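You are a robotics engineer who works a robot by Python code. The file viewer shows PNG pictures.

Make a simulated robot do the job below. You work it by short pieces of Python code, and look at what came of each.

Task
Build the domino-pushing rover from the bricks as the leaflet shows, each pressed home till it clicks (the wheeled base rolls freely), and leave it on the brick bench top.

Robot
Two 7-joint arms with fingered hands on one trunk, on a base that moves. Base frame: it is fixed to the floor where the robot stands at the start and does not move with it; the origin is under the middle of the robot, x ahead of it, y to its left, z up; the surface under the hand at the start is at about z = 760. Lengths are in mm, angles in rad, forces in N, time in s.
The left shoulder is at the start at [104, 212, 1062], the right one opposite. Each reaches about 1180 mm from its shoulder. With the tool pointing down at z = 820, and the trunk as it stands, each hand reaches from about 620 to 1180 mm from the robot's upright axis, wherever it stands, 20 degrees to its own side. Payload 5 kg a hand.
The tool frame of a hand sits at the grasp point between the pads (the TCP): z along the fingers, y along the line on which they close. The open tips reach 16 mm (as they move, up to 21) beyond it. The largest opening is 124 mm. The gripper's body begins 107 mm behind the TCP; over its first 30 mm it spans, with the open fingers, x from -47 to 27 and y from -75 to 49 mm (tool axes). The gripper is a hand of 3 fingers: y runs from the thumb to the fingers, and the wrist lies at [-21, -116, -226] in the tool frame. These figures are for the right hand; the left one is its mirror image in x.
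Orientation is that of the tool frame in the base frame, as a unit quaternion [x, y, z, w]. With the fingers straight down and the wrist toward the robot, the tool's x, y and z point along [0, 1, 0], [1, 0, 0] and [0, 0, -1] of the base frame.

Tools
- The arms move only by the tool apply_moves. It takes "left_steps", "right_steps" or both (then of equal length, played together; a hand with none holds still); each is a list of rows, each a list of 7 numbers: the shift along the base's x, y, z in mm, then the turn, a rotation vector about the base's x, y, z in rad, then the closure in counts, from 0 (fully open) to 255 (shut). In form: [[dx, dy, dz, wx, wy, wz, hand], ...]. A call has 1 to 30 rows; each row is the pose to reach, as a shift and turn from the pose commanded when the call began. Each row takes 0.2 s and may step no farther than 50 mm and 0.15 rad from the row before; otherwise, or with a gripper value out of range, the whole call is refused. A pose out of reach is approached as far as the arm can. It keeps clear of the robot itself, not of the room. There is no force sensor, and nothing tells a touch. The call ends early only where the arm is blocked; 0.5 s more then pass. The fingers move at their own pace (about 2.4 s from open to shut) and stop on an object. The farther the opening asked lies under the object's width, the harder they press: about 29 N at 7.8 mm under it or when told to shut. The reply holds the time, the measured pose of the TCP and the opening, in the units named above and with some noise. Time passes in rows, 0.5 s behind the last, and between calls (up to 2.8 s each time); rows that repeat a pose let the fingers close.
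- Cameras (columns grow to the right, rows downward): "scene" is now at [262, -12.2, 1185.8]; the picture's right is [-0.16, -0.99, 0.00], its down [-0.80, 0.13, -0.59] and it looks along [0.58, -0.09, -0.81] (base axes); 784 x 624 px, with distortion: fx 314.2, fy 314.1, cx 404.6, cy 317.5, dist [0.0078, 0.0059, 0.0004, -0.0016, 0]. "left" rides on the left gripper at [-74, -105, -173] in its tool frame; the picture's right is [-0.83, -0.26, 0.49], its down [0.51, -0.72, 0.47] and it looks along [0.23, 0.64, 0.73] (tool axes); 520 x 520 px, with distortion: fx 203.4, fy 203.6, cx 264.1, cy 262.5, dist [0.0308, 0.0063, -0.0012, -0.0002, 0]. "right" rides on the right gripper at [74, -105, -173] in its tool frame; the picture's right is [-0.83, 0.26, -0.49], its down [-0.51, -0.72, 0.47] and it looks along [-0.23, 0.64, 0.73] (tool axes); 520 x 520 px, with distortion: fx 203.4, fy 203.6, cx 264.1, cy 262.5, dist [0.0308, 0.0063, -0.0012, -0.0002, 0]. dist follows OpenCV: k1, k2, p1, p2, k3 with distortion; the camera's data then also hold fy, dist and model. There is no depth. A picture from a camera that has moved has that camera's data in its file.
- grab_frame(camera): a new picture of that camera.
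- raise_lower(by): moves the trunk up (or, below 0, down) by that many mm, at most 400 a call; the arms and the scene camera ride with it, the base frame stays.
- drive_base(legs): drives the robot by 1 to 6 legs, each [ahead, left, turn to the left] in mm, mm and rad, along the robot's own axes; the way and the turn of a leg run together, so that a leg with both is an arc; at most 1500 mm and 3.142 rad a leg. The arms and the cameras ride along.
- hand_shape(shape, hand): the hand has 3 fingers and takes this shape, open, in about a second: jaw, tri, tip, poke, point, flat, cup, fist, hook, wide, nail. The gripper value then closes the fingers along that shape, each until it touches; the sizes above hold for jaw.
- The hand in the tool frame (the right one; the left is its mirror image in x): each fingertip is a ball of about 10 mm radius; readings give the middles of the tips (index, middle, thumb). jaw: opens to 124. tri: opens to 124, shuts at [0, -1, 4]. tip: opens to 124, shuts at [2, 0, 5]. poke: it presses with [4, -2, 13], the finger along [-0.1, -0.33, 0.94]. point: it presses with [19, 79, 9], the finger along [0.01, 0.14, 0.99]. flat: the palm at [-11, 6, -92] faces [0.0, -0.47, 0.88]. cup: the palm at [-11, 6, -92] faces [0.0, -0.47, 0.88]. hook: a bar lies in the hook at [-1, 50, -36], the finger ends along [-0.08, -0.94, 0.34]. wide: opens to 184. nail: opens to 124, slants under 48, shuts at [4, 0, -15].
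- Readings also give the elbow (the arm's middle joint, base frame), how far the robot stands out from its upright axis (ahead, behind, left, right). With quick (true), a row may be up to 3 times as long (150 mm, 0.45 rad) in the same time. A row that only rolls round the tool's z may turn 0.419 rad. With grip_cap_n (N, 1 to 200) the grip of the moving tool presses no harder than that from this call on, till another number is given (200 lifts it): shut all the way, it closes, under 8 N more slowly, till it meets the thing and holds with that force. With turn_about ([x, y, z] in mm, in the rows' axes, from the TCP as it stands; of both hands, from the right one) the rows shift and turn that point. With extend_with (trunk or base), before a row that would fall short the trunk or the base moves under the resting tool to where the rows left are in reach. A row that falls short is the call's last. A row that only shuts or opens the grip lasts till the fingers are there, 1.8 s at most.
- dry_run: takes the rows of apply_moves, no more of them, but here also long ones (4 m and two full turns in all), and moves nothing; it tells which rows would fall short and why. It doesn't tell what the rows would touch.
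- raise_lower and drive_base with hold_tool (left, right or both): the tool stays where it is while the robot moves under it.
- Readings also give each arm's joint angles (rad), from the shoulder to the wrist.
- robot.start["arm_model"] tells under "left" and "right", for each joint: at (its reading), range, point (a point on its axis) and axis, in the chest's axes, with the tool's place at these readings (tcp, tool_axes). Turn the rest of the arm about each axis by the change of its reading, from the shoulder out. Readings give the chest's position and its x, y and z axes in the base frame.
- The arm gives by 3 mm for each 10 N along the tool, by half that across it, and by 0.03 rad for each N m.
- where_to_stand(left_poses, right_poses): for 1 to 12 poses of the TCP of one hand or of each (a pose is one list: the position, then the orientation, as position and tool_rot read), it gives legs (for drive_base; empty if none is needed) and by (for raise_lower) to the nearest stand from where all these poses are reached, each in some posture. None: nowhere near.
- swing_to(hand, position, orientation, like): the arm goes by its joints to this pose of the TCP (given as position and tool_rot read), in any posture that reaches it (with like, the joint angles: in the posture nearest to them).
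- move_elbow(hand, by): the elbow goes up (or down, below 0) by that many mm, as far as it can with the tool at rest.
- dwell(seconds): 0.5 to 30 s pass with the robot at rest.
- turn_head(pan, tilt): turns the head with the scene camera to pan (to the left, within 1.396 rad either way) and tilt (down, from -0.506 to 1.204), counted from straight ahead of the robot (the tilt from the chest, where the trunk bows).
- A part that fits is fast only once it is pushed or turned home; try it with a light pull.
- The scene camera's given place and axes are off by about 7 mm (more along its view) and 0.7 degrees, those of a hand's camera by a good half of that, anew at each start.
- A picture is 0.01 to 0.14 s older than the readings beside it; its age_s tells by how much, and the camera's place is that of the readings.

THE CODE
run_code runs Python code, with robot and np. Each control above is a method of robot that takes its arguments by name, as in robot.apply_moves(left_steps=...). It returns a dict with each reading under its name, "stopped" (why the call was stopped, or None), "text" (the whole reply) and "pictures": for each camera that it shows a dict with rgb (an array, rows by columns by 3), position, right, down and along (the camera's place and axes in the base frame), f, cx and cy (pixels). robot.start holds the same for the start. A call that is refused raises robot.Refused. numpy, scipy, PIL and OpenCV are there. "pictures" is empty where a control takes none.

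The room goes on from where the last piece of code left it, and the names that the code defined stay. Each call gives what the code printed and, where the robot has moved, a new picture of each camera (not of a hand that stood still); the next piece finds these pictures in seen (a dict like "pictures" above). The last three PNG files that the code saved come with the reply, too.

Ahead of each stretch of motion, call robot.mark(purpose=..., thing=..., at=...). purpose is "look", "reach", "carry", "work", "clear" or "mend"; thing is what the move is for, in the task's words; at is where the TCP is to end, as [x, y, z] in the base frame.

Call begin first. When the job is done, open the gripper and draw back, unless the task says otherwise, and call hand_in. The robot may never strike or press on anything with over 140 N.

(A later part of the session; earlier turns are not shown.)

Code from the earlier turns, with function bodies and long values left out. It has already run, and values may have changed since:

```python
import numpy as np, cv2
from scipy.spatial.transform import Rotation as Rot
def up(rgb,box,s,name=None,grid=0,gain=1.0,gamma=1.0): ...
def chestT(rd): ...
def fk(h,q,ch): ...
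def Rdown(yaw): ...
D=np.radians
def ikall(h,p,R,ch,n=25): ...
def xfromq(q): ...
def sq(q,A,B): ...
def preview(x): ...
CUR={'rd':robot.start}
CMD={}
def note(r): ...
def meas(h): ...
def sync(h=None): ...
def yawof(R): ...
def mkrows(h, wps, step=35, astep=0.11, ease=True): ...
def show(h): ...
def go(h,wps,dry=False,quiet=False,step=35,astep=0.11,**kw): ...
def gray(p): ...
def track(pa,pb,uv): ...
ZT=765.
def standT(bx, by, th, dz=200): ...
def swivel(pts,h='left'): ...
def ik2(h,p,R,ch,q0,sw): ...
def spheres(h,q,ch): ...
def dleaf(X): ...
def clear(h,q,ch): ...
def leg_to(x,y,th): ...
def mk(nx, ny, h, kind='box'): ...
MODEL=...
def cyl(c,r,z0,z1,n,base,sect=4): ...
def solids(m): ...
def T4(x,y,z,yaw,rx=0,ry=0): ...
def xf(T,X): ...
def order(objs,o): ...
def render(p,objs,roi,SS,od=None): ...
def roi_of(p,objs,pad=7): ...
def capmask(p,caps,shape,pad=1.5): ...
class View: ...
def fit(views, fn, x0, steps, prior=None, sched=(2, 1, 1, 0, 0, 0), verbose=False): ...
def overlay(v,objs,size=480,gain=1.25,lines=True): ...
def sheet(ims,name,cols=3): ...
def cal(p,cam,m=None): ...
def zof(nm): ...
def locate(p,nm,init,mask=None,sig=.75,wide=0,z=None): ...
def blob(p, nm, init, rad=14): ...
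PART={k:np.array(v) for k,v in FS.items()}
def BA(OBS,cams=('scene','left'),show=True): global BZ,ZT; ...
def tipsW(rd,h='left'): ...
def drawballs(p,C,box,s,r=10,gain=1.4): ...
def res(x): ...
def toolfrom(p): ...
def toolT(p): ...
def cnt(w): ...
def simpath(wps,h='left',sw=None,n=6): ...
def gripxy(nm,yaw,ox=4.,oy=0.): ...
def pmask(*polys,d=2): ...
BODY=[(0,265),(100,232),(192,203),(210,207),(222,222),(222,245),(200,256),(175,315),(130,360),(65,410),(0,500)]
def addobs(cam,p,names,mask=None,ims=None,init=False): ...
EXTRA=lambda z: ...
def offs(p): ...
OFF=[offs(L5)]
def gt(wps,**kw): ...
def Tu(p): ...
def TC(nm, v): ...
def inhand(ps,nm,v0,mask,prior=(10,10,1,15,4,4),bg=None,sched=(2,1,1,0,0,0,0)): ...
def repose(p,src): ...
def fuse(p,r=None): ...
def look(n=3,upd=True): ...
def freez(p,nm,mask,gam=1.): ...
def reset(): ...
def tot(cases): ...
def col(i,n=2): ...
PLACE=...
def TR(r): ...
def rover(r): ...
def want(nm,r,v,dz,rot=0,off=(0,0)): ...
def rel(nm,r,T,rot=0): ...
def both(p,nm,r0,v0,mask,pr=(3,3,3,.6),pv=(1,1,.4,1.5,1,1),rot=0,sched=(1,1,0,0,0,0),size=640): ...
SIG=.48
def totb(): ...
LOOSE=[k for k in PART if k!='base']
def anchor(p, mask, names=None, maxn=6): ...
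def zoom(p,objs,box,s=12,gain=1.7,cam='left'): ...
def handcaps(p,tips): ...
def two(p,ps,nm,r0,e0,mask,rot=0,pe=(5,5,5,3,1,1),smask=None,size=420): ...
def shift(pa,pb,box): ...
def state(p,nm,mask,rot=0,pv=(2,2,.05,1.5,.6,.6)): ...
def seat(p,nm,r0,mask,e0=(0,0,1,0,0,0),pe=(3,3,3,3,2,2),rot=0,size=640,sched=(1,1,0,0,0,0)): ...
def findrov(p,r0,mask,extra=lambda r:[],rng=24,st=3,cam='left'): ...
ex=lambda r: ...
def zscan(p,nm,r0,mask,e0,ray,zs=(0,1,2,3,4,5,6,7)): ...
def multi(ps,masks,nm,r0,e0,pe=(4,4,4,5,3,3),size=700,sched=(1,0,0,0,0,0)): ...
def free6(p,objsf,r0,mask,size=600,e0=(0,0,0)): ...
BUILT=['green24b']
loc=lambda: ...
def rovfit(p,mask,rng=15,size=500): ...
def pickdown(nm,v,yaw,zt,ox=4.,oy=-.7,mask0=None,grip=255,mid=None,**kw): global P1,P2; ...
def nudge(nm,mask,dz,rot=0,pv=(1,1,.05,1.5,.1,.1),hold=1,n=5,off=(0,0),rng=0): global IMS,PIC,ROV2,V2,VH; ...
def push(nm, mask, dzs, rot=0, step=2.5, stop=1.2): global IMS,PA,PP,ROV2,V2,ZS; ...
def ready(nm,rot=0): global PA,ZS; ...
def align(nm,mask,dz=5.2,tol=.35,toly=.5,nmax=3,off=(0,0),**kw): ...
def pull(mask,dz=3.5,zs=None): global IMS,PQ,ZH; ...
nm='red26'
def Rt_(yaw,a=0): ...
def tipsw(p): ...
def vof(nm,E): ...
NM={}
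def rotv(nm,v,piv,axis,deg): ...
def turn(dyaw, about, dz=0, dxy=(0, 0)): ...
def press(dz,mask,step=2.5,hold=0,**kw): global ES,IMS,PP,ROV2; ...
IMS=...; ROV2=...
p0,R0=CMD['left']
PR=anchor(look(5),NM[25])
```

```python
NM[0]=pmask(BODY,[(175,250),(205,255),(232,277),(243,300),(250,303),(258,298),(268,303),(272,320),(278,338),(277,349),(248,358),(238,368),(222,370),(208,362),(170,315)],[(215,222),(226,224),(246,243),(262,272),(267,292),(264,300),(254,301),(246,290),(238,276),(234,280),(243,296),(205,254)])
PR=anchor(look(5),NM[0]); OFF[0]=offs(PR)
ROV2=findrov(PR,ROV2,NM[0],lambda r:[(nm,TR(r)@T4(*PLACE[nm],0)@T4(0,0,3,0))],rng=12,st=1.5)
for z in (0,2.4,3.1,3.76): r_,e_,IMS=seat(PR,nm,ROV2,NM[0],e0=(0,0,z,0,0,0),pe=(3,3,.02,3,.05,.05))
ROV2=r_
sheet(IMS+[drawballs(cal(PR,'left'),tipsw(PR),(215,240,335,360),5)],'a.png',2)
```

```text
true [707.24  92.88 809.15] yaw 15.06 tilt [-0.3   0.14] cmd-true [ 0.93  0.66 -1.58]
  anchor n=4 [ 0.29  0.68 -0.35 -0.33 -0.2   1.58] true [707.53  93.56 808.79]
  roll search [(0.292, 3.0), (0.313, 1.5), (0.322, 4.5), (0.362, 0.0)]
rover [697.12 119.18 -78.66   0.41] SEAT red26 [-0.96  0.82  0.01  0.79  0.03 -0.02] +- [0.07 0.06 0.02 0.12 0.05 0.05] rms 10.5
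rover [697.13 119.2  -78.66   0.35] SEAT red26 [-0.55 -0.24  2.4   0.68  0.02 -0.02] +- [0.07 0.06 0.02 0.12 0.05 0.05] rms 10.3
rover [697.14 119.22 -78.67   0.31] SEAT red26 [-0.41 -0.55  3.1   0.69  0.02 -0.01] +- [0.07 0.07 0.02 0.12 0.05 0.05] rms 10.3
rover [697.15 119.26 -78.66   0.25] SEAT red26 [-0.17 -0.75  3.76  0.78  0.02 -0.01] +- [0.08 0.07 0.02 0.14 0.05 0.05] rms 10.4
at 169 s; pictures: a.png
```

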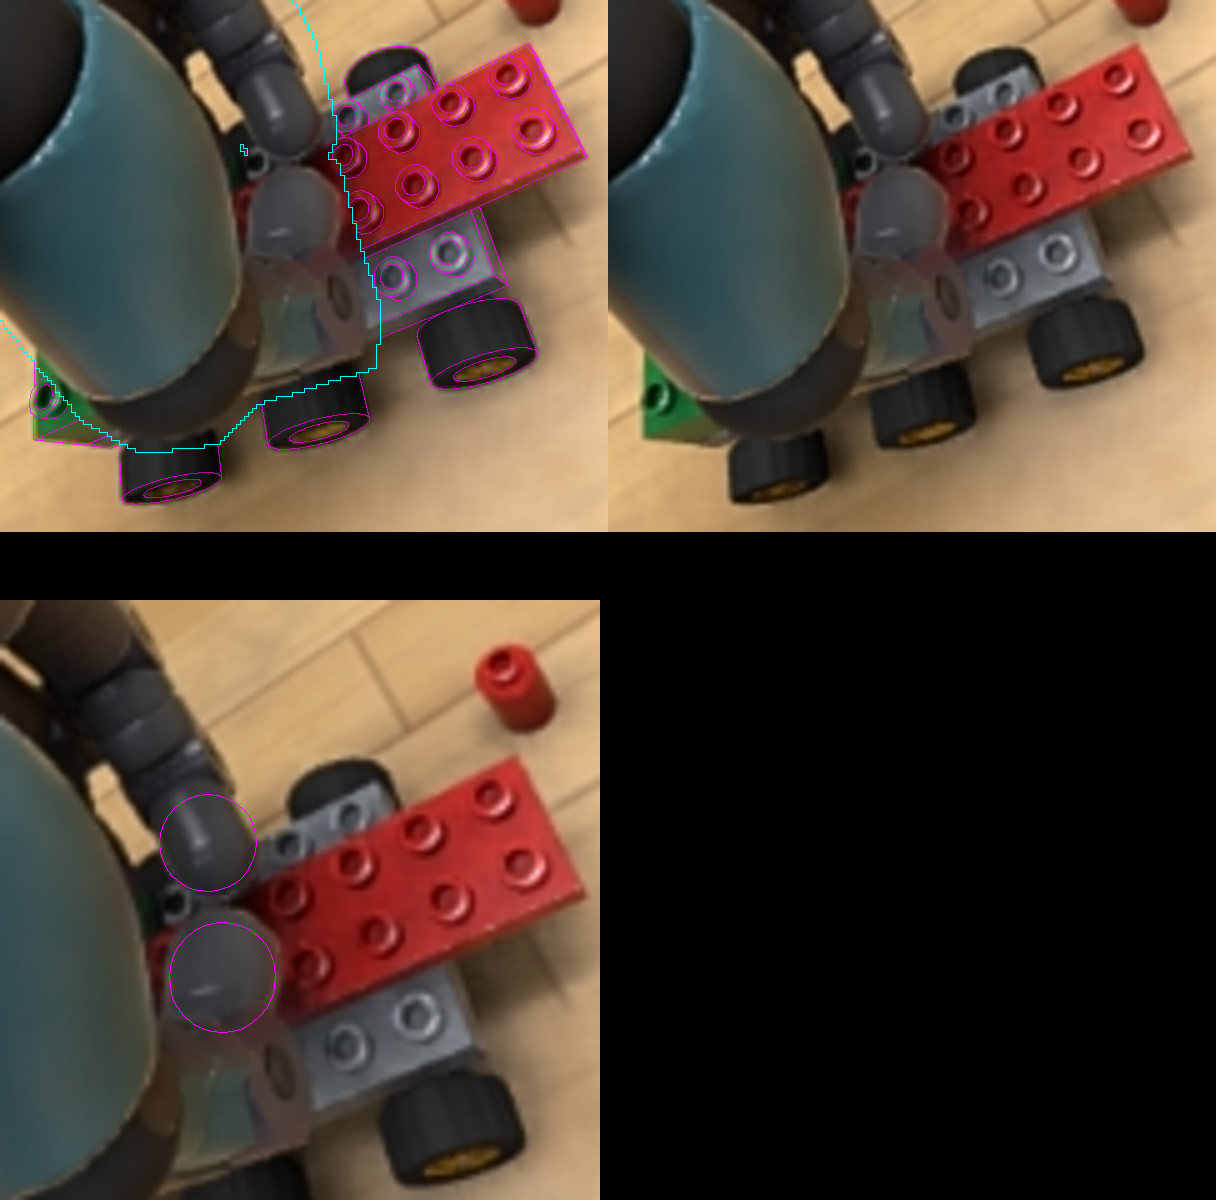

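```python
TIP=np.array([-6.,9.5,-13.7])
R=Rdown(D(ROV2[2]+90+1.5)); tgt=xf(TR(ROV2),[32,2.,9.6+3.1+10.2-2.4+13.5]); p1=tgt-R@TIP; print(p1)
r=gt([(p1,R,None,3.5)]); PR=anchor(look(5),NM[0]); OFF[0]=offs(PR)
r_,e_,IMS=seat(PR,nm,ROV2,NM[0],e0=(0,0,3.1,0,0,0),pe=(3,3,.02,3,.05,.05)); ROV2=r_
print(xf(np.linalg.inv(TR(ROV2)),tipsw(PR))-[0,0,9.6])
sheet(IMS+[drawballs(cal(PR,'left'),tipsw(PR),(215,240,335,360),5)],'a.png',2)
```

```text
[694.8   92.02 802.24]
left t 170.1 pos [696.1  89.7 802.2] err [ 0.66 -2.3   1.2 ] yaw 13.2 rerr(deg) [ 0.06 -0.08  0.29] w 0.2 q [ 0.92  0.49 -0.6   1.92  0.18 -1.58  0.88] elb [259.8, 353.1, 877.4] tips [[-7.3, 5.2, -14.8], [11.9, -3.9, -65.8], [-3.8, -8.6, -17.6]]
  true [695.77  90.24 802.17] yaw 13.10 tilt [-0.05 -0.18] cmd-true [-0.33  1.76 -1.17]
  anchor n=4 [ 0.18  0.91 -0.09 -0.09 -0.06  0.72] true [695.94  91.15 802.08]
rover [697.09 119.04 -78.64   0.22] SEAT red26 [-0.31 -0.93  3.1   1.14  0.03 -0.02] +- [0.07 0.07 0.02 0.12 0.05 0.05] rms 10.5
[[ 34.21  -1.18  25.39]
 [ 31.14 -15.07  28.2 ]]
at 172 s; pictures: scene, left, a.png
```

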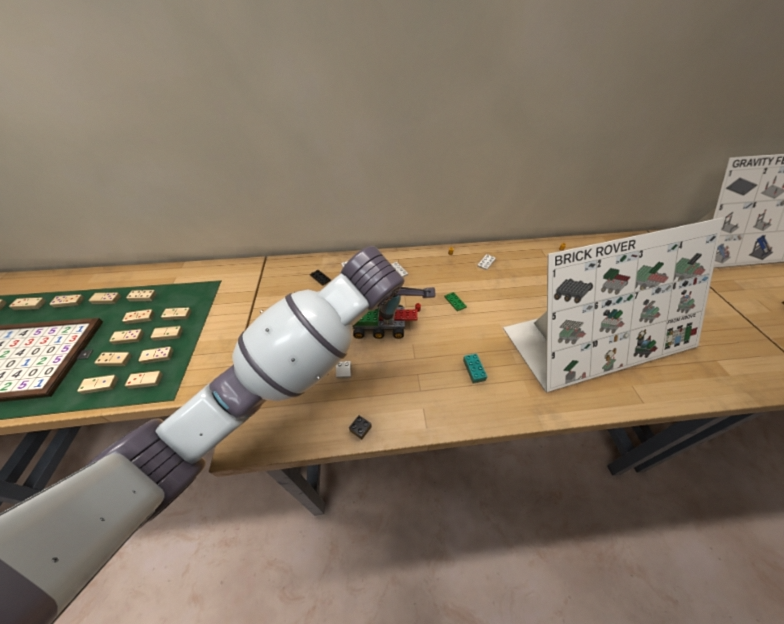

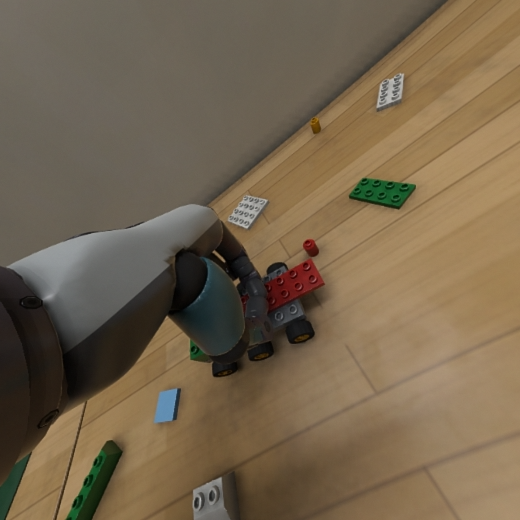

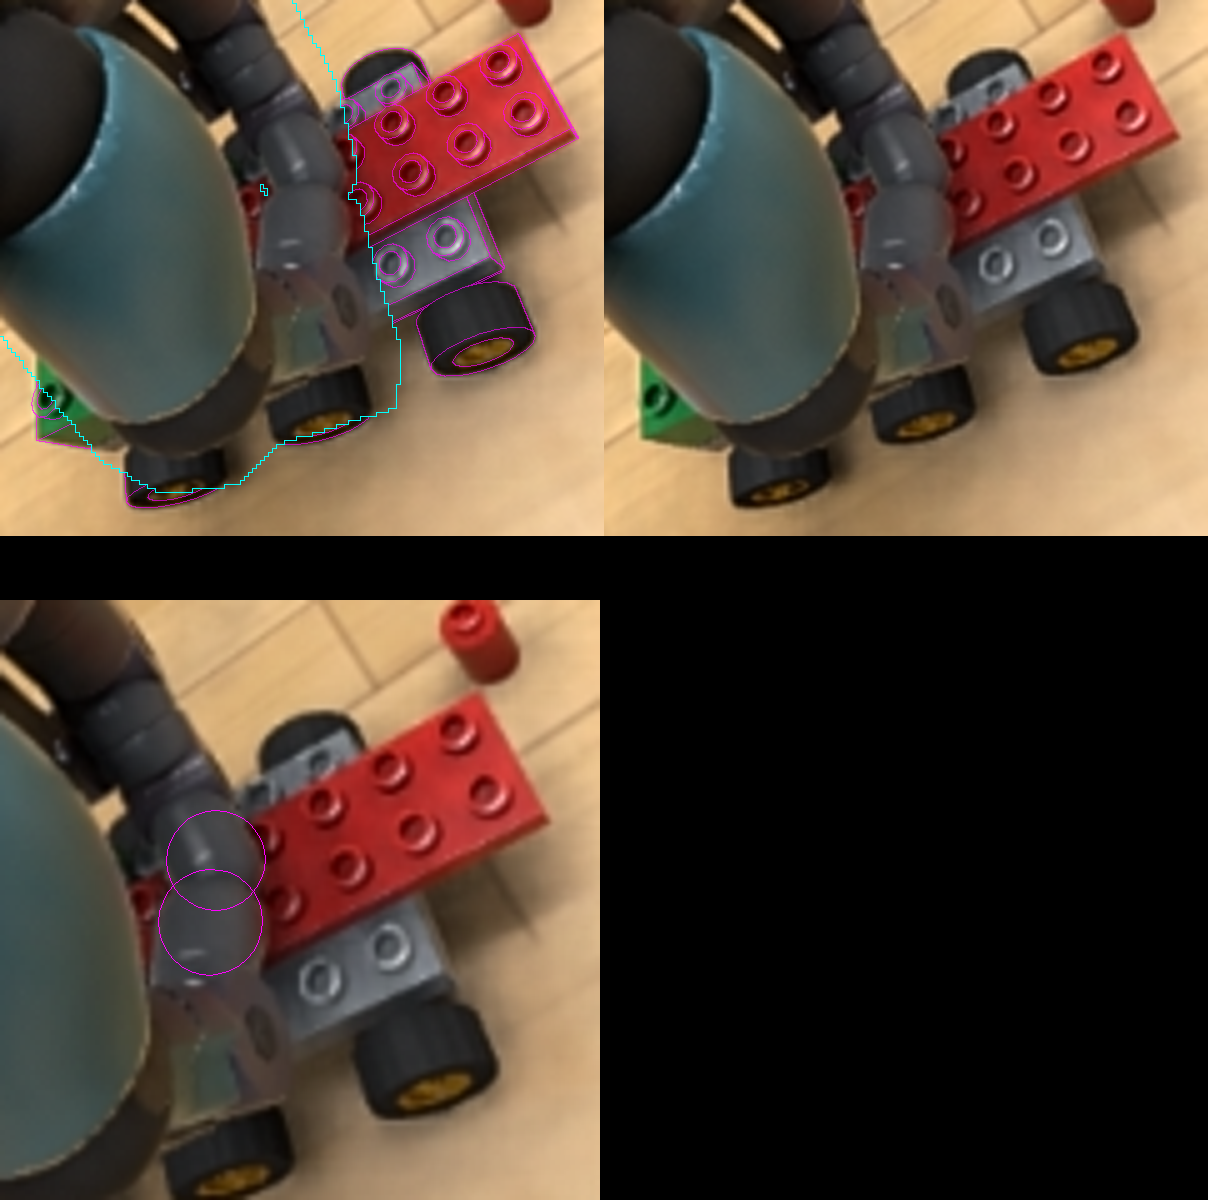

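```python
NM[0]=pmask(BODY,[(175,250),(205,255),(232,277),(243,300),(250,303),(258,298),(268,303),(271,318),(275,334),(272,342),(248,350),(238,358),(222,362),(208,355),(170,315)],[(215,222),(226,224),(246,243),(262,272),(269,292),(268,302),(254,301),(246,290),(238,276),(234,280),(243,296),(205,254)])
PR=anchor(look(8),NM[0]); OFF[0]=offs(PR)
for z,ry in ((2.5,-1),(3.1,0),(3.76,0),(4.4,0),(4.4,-2),(3.1,2)): r_,e_,IMS=seat(PR,nm,ROV2,NM[0],e0=(0,-.5,z,.5,0,ry),pe=(3,3,.02,3,.05,.05))
r_,e_,IMS=seat(PR,nm,ROV2,NM[0],e0=(0,-.5,3.5,.5,0,0),pe=(3,3,2,3,2,2),sched=(1,0,0,0,0,0,0,0,0,0))
sheet(IMS,'a.png',2)
```

```text
true [695.76  90.24 802.16] yaw 13.10 tilt [-0.05 -0.18] cmd-true [-0.32  1.76 -1.16]
  anchor n=4 [ 0.17  0.9  -0.11 -0.09 -0.06  0.73] true [695.94  91.14 802.04]
rover [697.13 119.02 -78.65   0.18] SEAT red26 [-0.29 -0.68  2.5   0.83  0.03 -1.01] +- [0.07 0.07 0.02 0.13 0.05 0.05] rms 10.3
rover [697.11 118.97 -78.65   0.24] SEAT red26 [-0.38 -1.01  3.1   1.27  0.03 -0.02] +- [0.07 0.07 0.02 0.13 0.05 0.05] rms 10.3
rover [697.12 119.02 -78.64   0.2 ] SEAT red26 [-0.23 -1.44  3.76  1.3   0.02 -0.02] +- [0.07 0.07 0.02 0.13 0.05 0.05] rms 10.3
rover [697.14 119.04 -78.64   0.15] SEAT red26 [-0.12 -1.78  4.4   1.24  0.03 -0.02] +- [0.07 0.07 0.02 0.13 0.05 0.05] rms 10.3
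rover [697.15 119.05 -78.65   0.14] SEAT red26 [ 0.21 -1.93  4.4   0.44  0.02 -1.99] +- [0.07 0.07 0.02 0.12 0.05 0.05] rms 10.3
rover [697.1  118.97 -78.65   0.26] SEAT red26 [-0.66 -0.9   3.1   2.19  0.03  1.97] +- [0.07 0.07 0.02 0.13 0.05 0.05] rms 10.5
rover [697.13 119.04 -78.64   0.16] SEAT red26 [ 0.1  -1.55  4.07  0.51  1.04 -1.58] +- [0.09 0.14 0.22 0.22 0.3  0.39] rms 10.2
at 177 s; pictures: a.png
```

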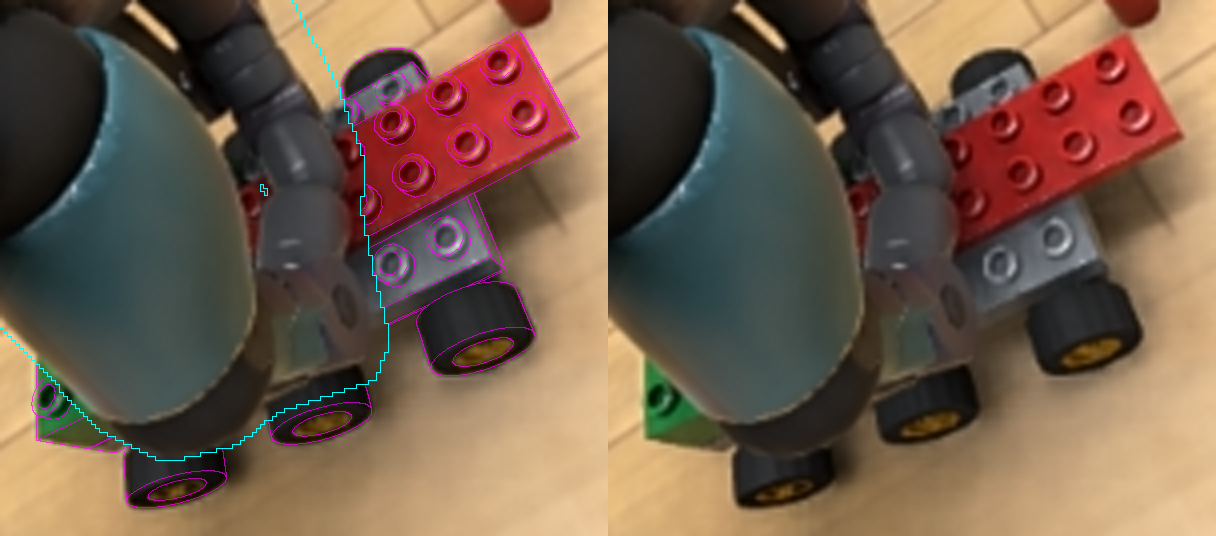

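```python
p0,R0=CMD['left']; d=TR(ROV2)[:3,:3]@np.array([-.8,5.2,0])
r=go('left',[(p0+d+[0,0,.5],None,None),(p0+d+[0,0,-4],None,None,2.3)],quiet=True)
press(4,NM[0],2.); sheet(IMS,'a.png',2); print(xf(np.linalg.inv(TR(ROV2)),tipsw(PP))-[0,0,9.6])
```

```text
true [701.26  92.47 799.2 ] yaw 13.06 tilt [ 0.21 -0.36] cmd-true [-0.88  1.34 -6.2 ]
  anchor n=4 [-0.31  0.6  -0.15 -0.61 -0.57  1.26] true [700.95  93.07 799.05]
  roll search [(0.178, 0.0), (0.219, 1.5), (0.259, -1.5), (0.298, 3.0)]
rover [697.41 118.81 -78.68   0.26] SEAT red26 [-0.09 -0.05  1.59  0.53  0.56 -0.99] +- [0.04 0.05 0.14 0.14 0.23 0.22] rms 10.8
rover [697.4  118.83 -78.68   0.25] SEAT red26 [-0.11 -0.06  2.15  0.38  0.91 -0.92] +- [0.04 0.05 0.13 0.13 0.2  0.22] rms 10.7
   hand z 799.05, force about 13 N, w 0.2 tips [[-7.3, 5.2, -14.8], [12.1, -2.5, -70.1], [-3.8, -8.6, -17.6]]
[[ 32.97   3.82  22.38]
 [ 29.89 -10.1   25.12]]
at 184 s; pictures: scene, left, a.png
```

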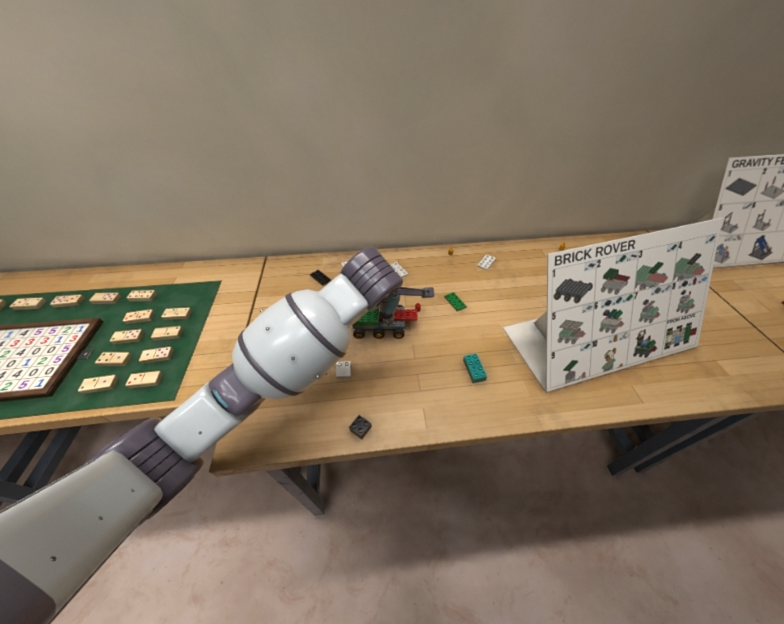

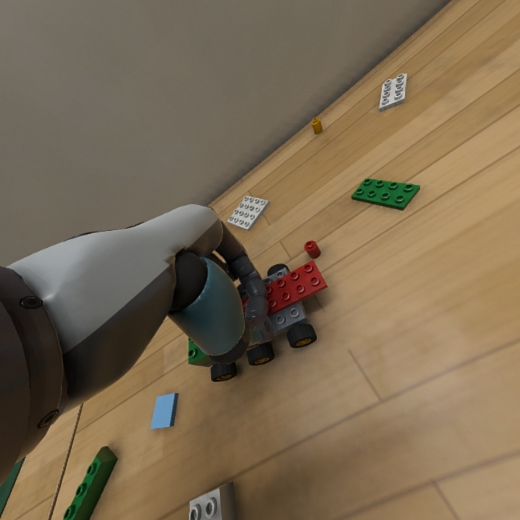

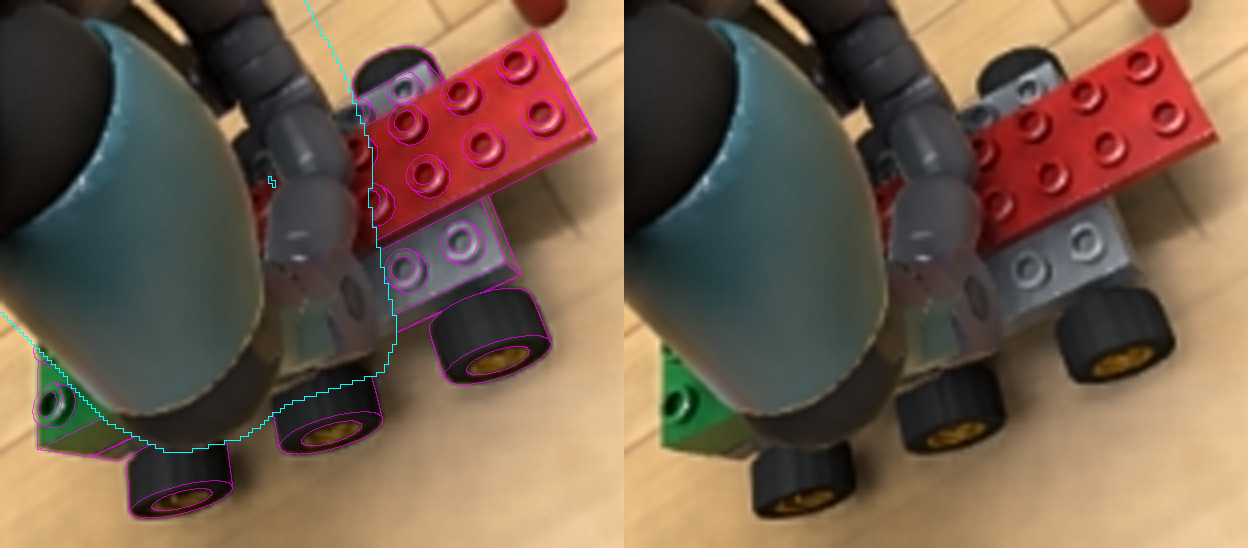

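```python
press(11.5,NM[0],2.9,hold=1); sheet(IMS,'a.png',2); print(xf(np.linalg.inv(TR(ROV2)),tipsw(PP))-[0,0,9.6])
```

```text
true [701.45  92.43 795.95] yaw 13.04 tilt [ 0.67 -0.69] cmd-true [ -1.07   1.39 -14.44]
  anchor n=4 [ 0.14  0.82 -0.19 -0.15 -0.14  1.56] true [701.59  93.25 795.76]
  roll search [(0.178, 0.0), (0.248, -1.5), (0.25, 1.5), (0.33, 3.0)]
rover [697.33 118.88 -78.72   0.04] SEAT red26 [-0.07 -0.02  0.01  0.04 -0.27 -0.28] +- [0.04 0.05 0.12 0.13 0.2  0.21] rms 10.4
rover [697.31 118.87 -78.71   0.06] SEAT red26 [-0.07 -0.03  0.11  0.03 -0.24 -0.21] +- [0.04 0.05 0.12 0.13 0.19 0.21] rms 10.5
   hand z 795.76, force about 41 N, w 0.2 tips [[-6.4, 4.0, -15.8], [11.9, -3.1, -70.0], [-2.6, -8.5, -18.6]]
[[32.01  3.24 20.33]
 [28.57 -9.4  22.97]]
at 187 s; pictures: scene, left, a.png
```

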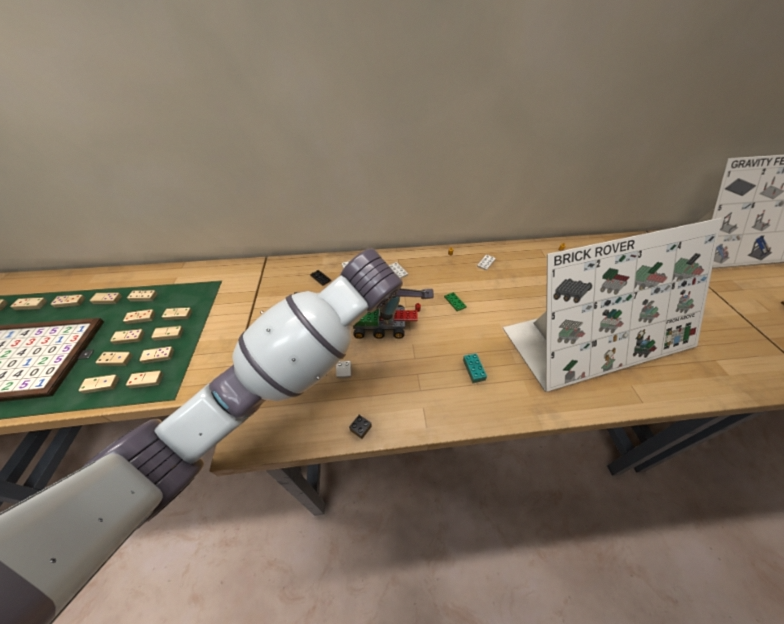

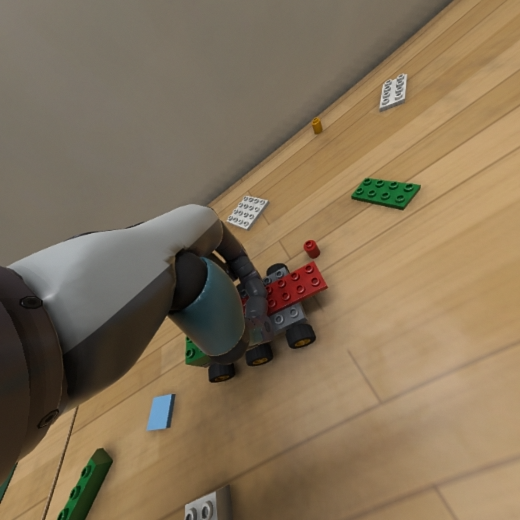

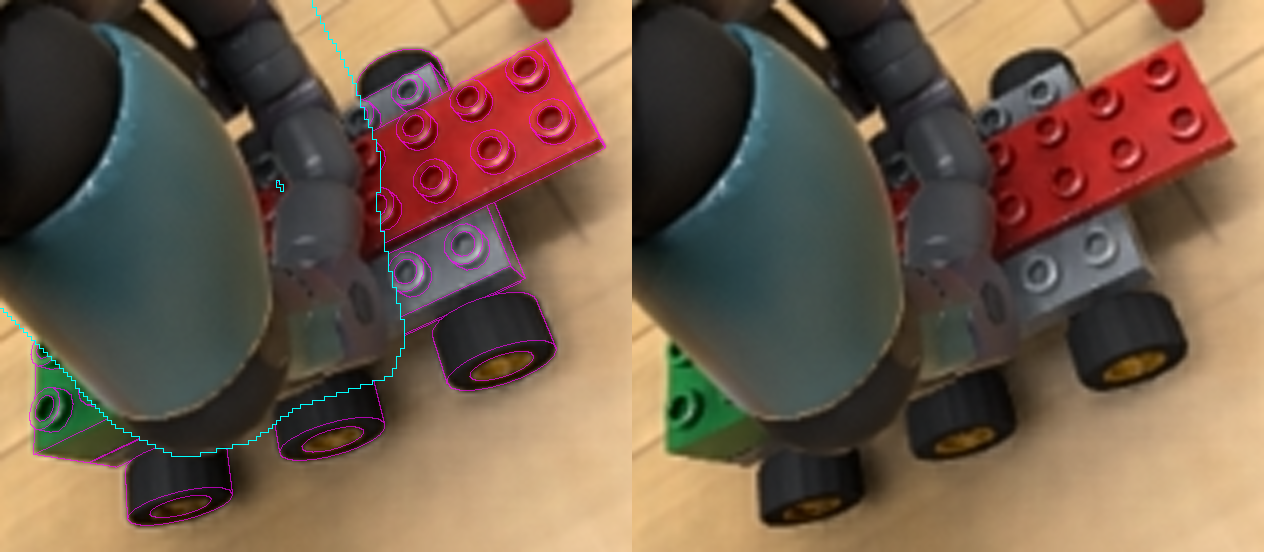

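```python
BUILT.append('red26')
def drov(h,q,ch,hand=False):
    s=spheres(h,q,ch); s=s if hand else s[:9]; X=xf(np.linalg.inv(TR(ROV2)),s[:,:3]); d=1e9
    for n in ['base']+BUILT:
        m=MODEL[n]; c=np.array(PLACE[n]) if n!='base' else np.zeros(3); hw=np.array([m['nx']*8,m['ny']*8+(14 if n=='base' else 0)])
        lo=np.r_[c[:2]-hw,c[2]-(20 if n=='base' else 0)]; hi=np.r_[c[:2]+hw,c[2]+m['h']+4]
        d=min(d,(np.linalg.norm(X-np.clip(X,lo,hi),axis=1)-s[:,3]).min())
    return d
def simpath(wps,h='left',sw=None,n=6):
    rd=CUR['rd'];ch=chestT(rd);q=np.array(rd[h+'_joint angles']);p,R=CMD[h]; s0=swivel(fk(h,q,ch)[2],h) if sw is None else sw
    for w in wps:
        p1=p if w[0] is None else np.array(w[0],float);R1=R if w[1] is None else w[1];rv=Rot.from_matrix(R1@R.T).as_rotvec();cl=[];oks=[]
        for t in np.arange(1,n+1)/n:
            q,ok=ik2(h,p+(p1-p)*t,Rot.from_rotvec(rv*t).as_matrix()@R,ch,q,s0);cl.append(clear(h,q,ch)+(drov(h,q,ch),));oks.append(ok)
        print('  sim',p1,all(oks),q,'sw %.0f'%swivel(fk(h,q,ch)[2],h),'leaf/wall/bench/rover',np.round(np.min(cl,0)));p,R=p1,R1
nm='greenpl'; c=PART[nm][:2]
for sw in (None,20):
    simpath([((701,93,830),Rdown(D(14)),0),(np.r_[c,800],Rdown(D(39.4)),0),(np.r_[c,763],Rdown(D(39.4)),0)],sw=sw)
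```

```text
sim [701.  93. 830.] True [ 0.96  0.49 -0.59  1.92  0.2  -1.63  0.88] sw 40 leaf/wall/bench/rover [217. 232.  54. 151.]
  sim [817.64 -64.73 800.  ] True [ 1.28  0.13 -0.88  1.34  0.04 -1.73  1.38] sw 41 leaf/wall/bench/rover [ 32. 174.  70. 119.]
  sim [817.64 -64.73 763.  ] True [ 1.25  0.13 -0.89  1.29  0.03 -1.67  1.4 ] sw 41 leaf/wall/bench/rover [ 35. 174. 110.  98.]
  sim [701.  93. 830.] True [ 0.83  0.25 -0.34  1.92  0.01 -1.66  0.6 ] sw 22 leaf/wall/bench/rover [217. 232.  -1. 149.]
  sim [817.64 -64.73 800.  ] True [ 1.13 -0.03 -0.58  1.34 -0.27 -1.7   1.15] sw 20 leaf/wall/bench/rover [ 32. 174.   9. 117.]
  sim [817.64 -64.73 763.  ] True [ 1.11 -0.03 -0.59  1.29 -0.28 -1.64  1.18] sw 20 leaf/wall/bench/rover [ 35. 174.  68. 100.]
at 187 s; pictures: none, as the robot has not moved
```

```python
LOOSE.remove(nm)
robot.mark(purpose='reach',thing='green 2x4 plate',at=[float(c[0]),float(c[1]),float(ZT+4)])
t0=toolfrom(PP)[0]; R=Rdown(D(39.4)); xy=c-(R@np.array([-4,-1.3,0]))[:2]
OFF[0]=(np.array([-.3,1.3,-1.2]),np.eye(3))
r=gt([(np.r_[t0[:2],797],None,None,7.5),(np.r_[t0[:2],820],None,None,12),(np.r_[t0[:2]*.75+xy*.25,824],Rdown(D(19)),cnt(25),25),(np.r_[t0[:2]*.1+xy*.9,803],Rdown(D(37)),None,32),(np.r_[xy,ZT+24],R,None,14)],grip_cap_n=5)
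P1=anchor(look(4),NM[25]); OFF[0]=offs(P1)
v,sd,vw,ob=locate(cal(P1,'left'),nm,PART[nm],mask=NM[25],sig=SIG); print(v,sd)
sheet([overlay(vw,ob),drawballs(cal(P1,'left'),tipsw(P1),(215,240,335,360),5)],'a.png',2)
```

```text
left t 189.8 pos [815.6 -60.9 782.9] err [-0.21 -1.38  1.22] yaw 39.6 rerr(deg) [ 0.36 -0.04  0.19] w 25.8 q [ 1.17  0.05 -0.71  1.33 -0.15 -1.71  1.26] elb [375.5, 149.1, 914.9] tips [[-5.1, 22.6, -15.3], [11.7, -3.8, -57.1], [-2.5, -23.3, -16.9]]
  true [815.58 -61.13 782.77] yaw 39.55 tilt [0.01 0.38] cmd-true [ 0.23  1.61 -1.09]
  anchor n=1 [ 0.24  0.18  0.32 -0.07 -0.19  0.16] true [815.82 -60.95 783.09]
[816.59 -64.9  129.73] [0.04 0.04 0.11]
at 190 s; pictures: scene, left, a.png
```

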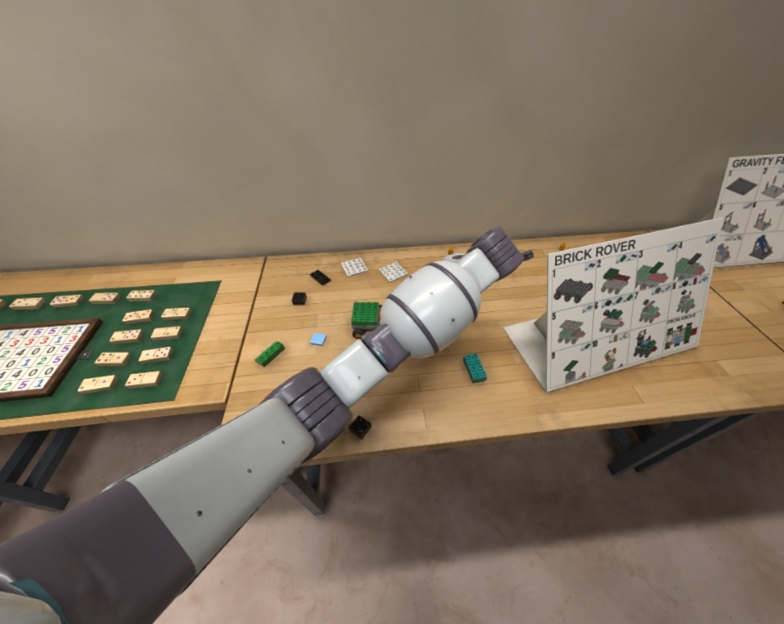

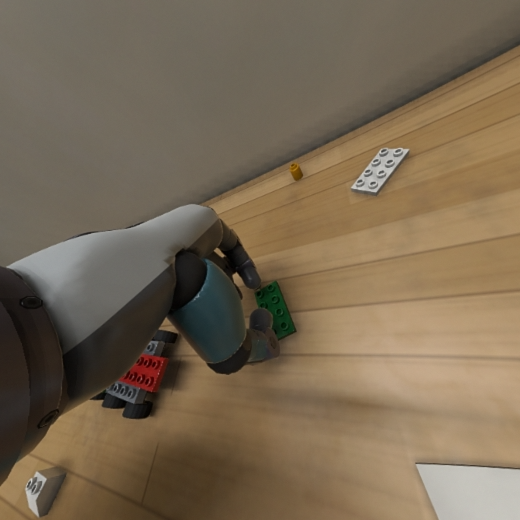

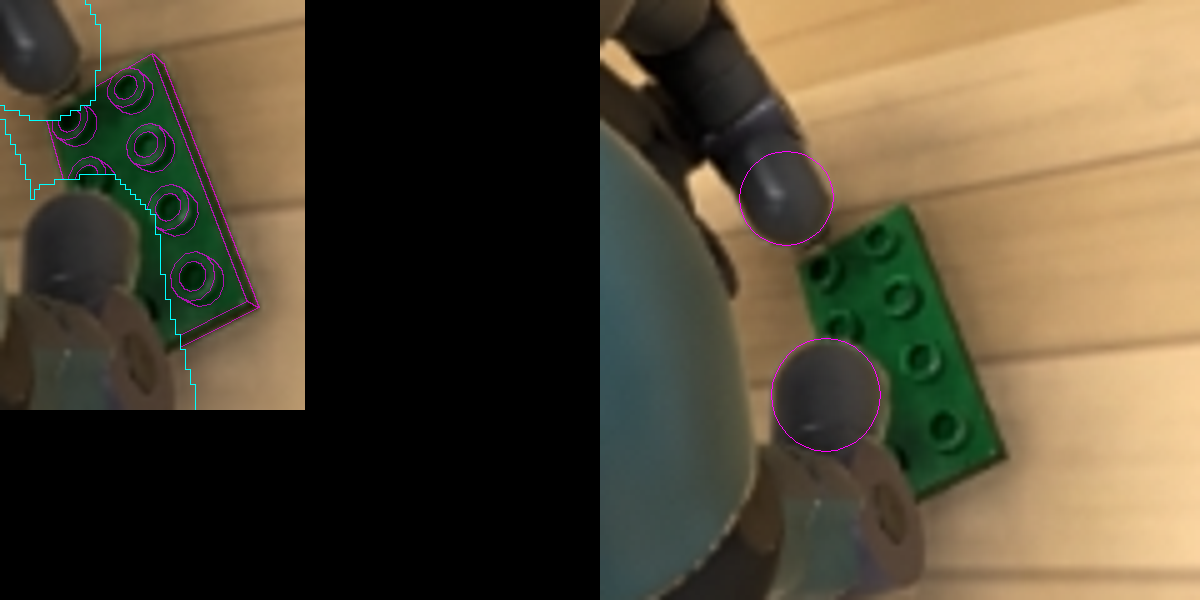

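```python
R=Rdown(D(v[2]-90)); xy=v[:2]-(R@np.array([-3.8,-.6,0]))[:2]
r=gt([(np.r_[xy,ZT+10],R,None,8),(np.r_[xy,ZT+3.],None,None,3.5)]); P2=anchor(look(4,upd=False),NM[25])
v2,sd,vw,ob=locate(cal(P2,'left'),nm,v,mask=NM[25],sig=SIG); print(v2,sd)
Tp=T4(v2[0],v2[1],ZT,D(v2[2]-180)); print(xf(np.linalg.inv(Tp),tipsw(P2)))
sheet([overlay(vw,ob),drawballs(cal(P2,'left'),tipsw(P2),(225,255,315,345),7)],'a.png',2)
```

```text
left t 191.1 pos [815.6 -60.8 764.5] err [ 0.99 -0.64  4.04] yaw 39.6 rerr(deg) [ 0.18 -0.44  0.02] w 26.2 q [ 1.15  0.05 -0.71  1.32 -0.16 -1.67  1.27] elb [369.2, 152.4, 906.8] tips [[-5.1, 22.6, -15.3], [11.7, -3.8, -57.1], [-1.7, -23.7, -16.8]]
  true [815.69 -60.54 764.84] yaw 39.54 tilt [ 0.39 -0.2 ] cmd-true [-1.08  0.38 -4.38]
  anchor n=1 [-0.06  0.05 -0.07  0.02  0.04  0.01] true [815.62 -60.49 764.77]
[817.33 -64.87 129.52] [0.05 0.05 0.13]
[[  0.52  24.02  21.3 ]
 [ -2.87 -22.28  22.64]]
at 191 s; pictures: scene, left, a.png
```

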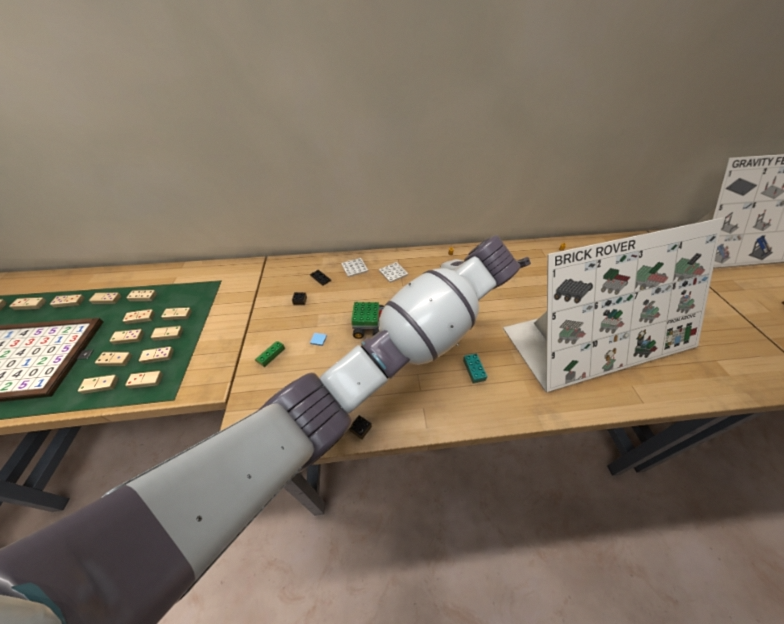

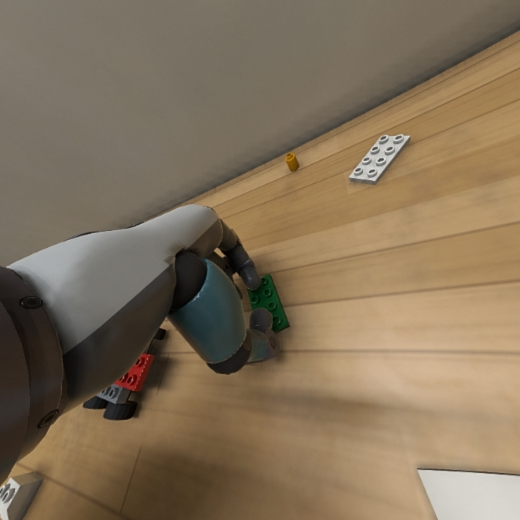

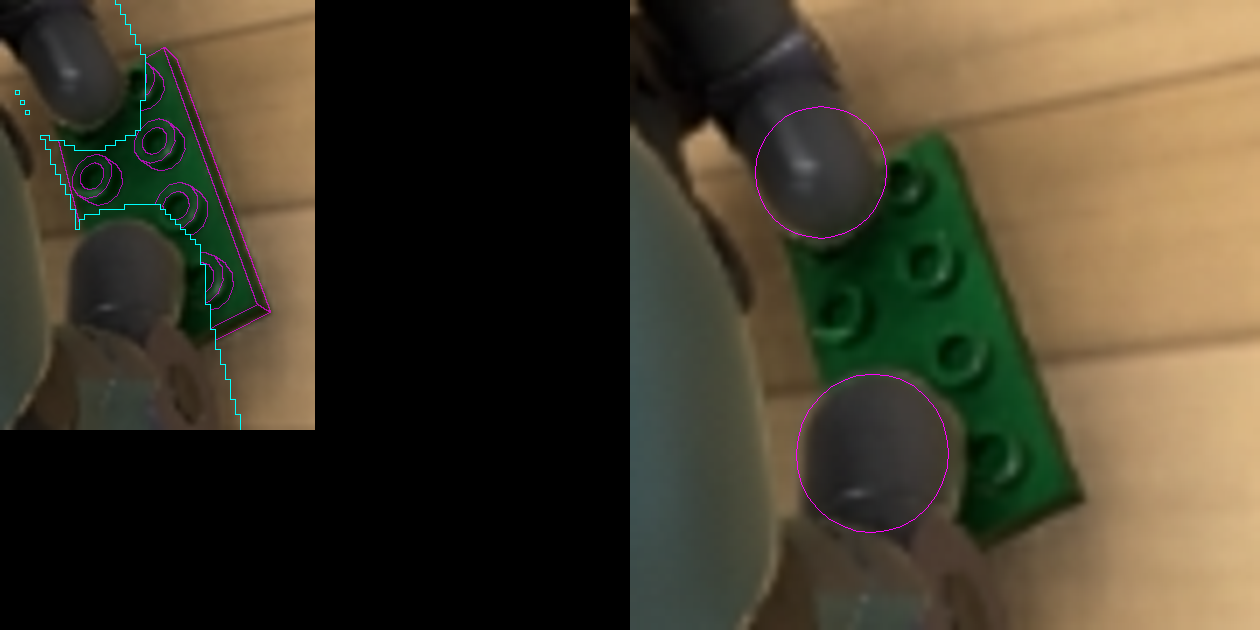

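```python
r=go('left',[(None,None,255),(None,None,None),(None,None,None)],grip_cap_n=8); P3=anchor(look(5,upd=False),NM[25])
v3,sd,vw,ob=locate(cal(P3,'left'),nm,v2,mask=NM[25],sig=SIG); print(v3,sd)
Tp=T4(v3[0],v3[1],ZT,D(v3[2]-180)); print(xf(np.linalg.inv(Tp),tipsw(P3)))
sheet([overlay(vw,ob),drawballs(cal(P3,'left'),tipsw(P3),(225,255,315,345),7)],'a.png',2)
```

```text
left t 192.8 pos [815.2 -61.  764.5] err [ 0.59 -0.84  4.04] yaw 39.6 rerr(deg) [ 0.17 -0.18  0.02] w 5.8 q [ 1.16  0.05 -0.7   1.32 -0.15 -1.67  1.27] elb [368.6, 148.3, 905.5] tips [[-6.2, 15.0, -14.7], [11.7, -3.8, -57.1], [-3.2, -9.1, -16.7]]
  true [815.42 -61.4  764.65] yaw 39.56 tilt [ 0.16 -0.27] cmd-true [-0.81  1.24 -4.18]
  anchor n=1 [-0.09  0.7   0.03 -0.01 -0.02  0.34] true [815.33 -60.7  764.68]
[815.81 -66.5  129.72] [0.08 0.07 0.19]
[[ 1.39 18.33 20.52]
 [-1.68 -5.76 22.53]]
at 193 s; pictures: scene, left, a.png
```

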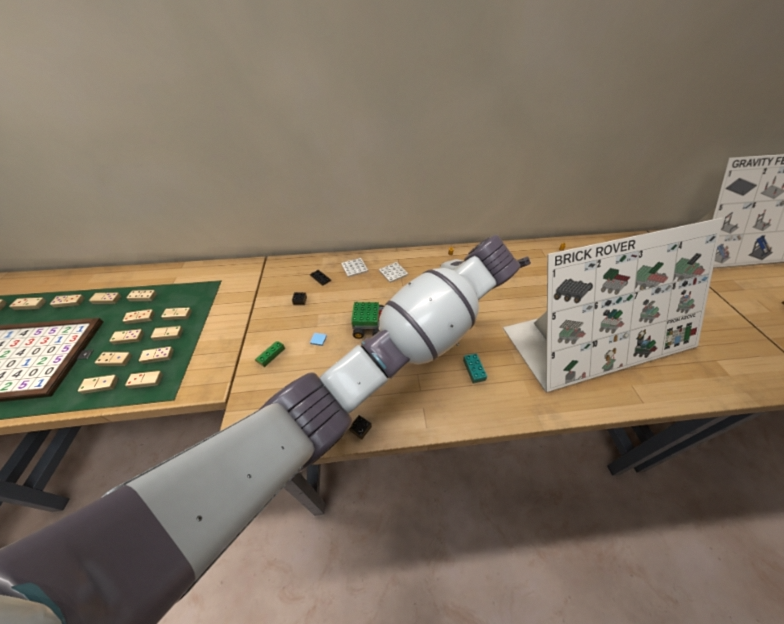

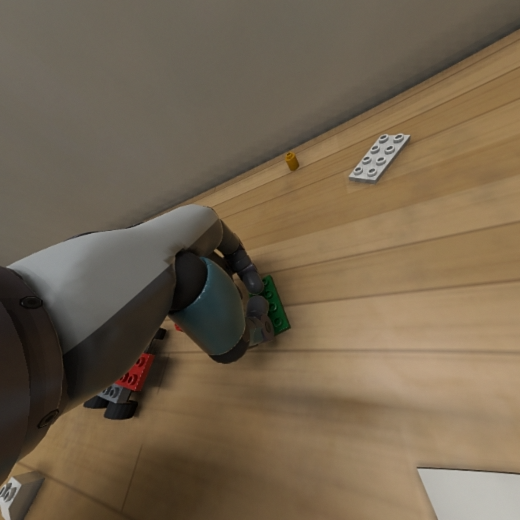

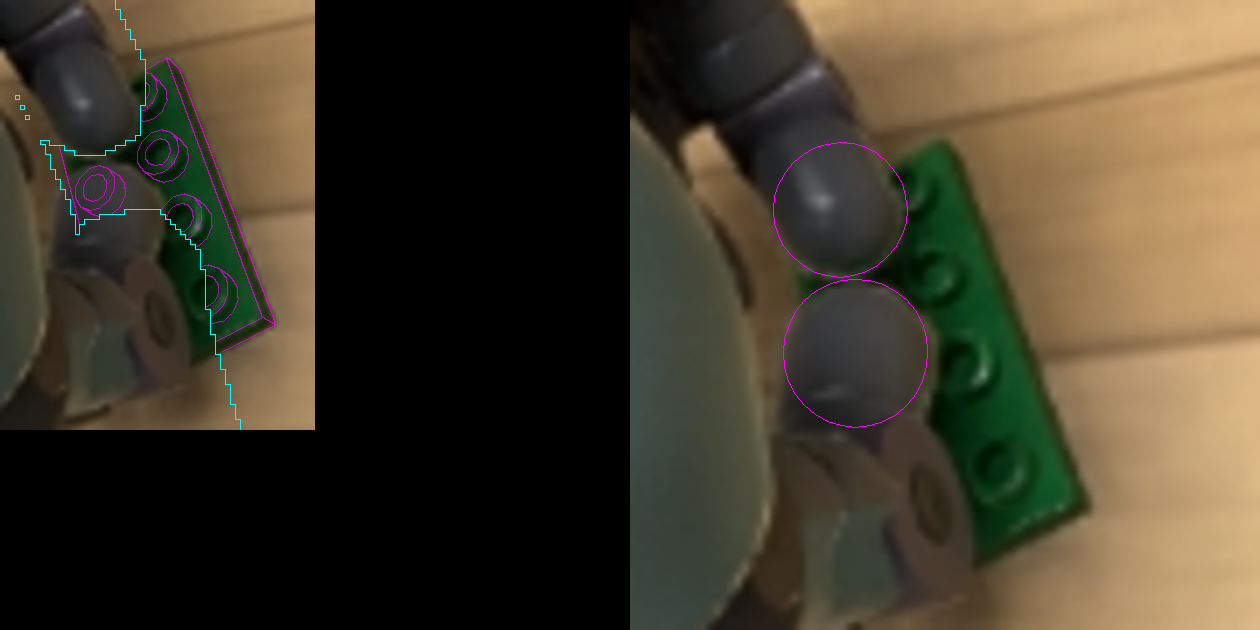

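```python
robot.mark(purpose='mend',thing='green 2x4 plate',at=[float(v3[0]),float(v3[1]),float(ZT+3.4)])
t0=toolfrom(P3)[0]; R=Rt_(v3[2]-180,1.3); xy=v3[:2]-(R@np.array([-3.8,-.6,-5]))[:2]
simpath([(np.r_[t0[:2],ZT+20],Rdown(D(39)),0),(np.r_[xy,ZT+20],R,0)])
r=gt([(np.r_[t0[:2],ZT+5],None,cnt(20)),(np.r_[t0[:2],ZT+17],None,cnt(30),7),(np.r_[xy,ZT+19],R,None),(np.r_[xy,ZT+12],None,None,7)],astep=.145)
P1=anchor(look(4),NM[25]); OFF[0]=offs(P1)
NM[30]=NM[25]|NM[43]
v,sd,vw,ob=locate(cal(P1,'left'),nm,v3,mask=NM[30],sig=SIG); print(v,sd)
Tp=T4(v[0],v[1],ZT,D(v[2]-180)); print(xf(np.linalg.inv(Tp),tipsw(P1)))
sheet([overlay(vw,ob),drawballs(cal(P1,'left'),tipsw(P1),(215,240,335,360),5)],'a.png',2)
```

```text
sim [815.33 -60.7  778.88] True [ 1.16  0.05 -0.7   1.34 -0.15 -1.69  1.25] sw 29 leaf/wall/bench/rover [ 44. 175.  78.  95.]
  sim [819.19 -64.62 778.88] True [ 1.15  0.2  -0.53  1.32  0.75 -1.24 -0.41] sw 28 leaf/wall/bench/rover [ 53. 169.  61.  65.]
left t 196.3 pos [820.  -62.9 772.2] err [0.82 0.29 2.74] yaw -50.6 rerr(deg) [-0.41 -0.33 -0.15] w 29.4 q [ 1.26  0.35 -0.82  1.31  0.95 -1.06 -0.28] elb [387.6, 288.1, 954.5] tips [[-3.8, 24.6, -14.5], [12.2, -3.5, -57.4], [-2.5, -26.2, -16.7]]
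  true [820.26 -63.09 771.85] yaw -50.56 tilt [ 1.12 -1.65] cmd-true [-1.07 -0.1  -2.39]
  anchor n=1 [-0.29 -0.11 -0.28  0.26  0.14 -0.33] true [819.96 -63.2  771.57]
[816.42 -66.65 129.19] [0.06 0.06 0.18]
[[ 23.67   1.27  28.04]
 [-27.18   2.37  28.49]]
at 196 s; pictures: scene, left, a.png
```

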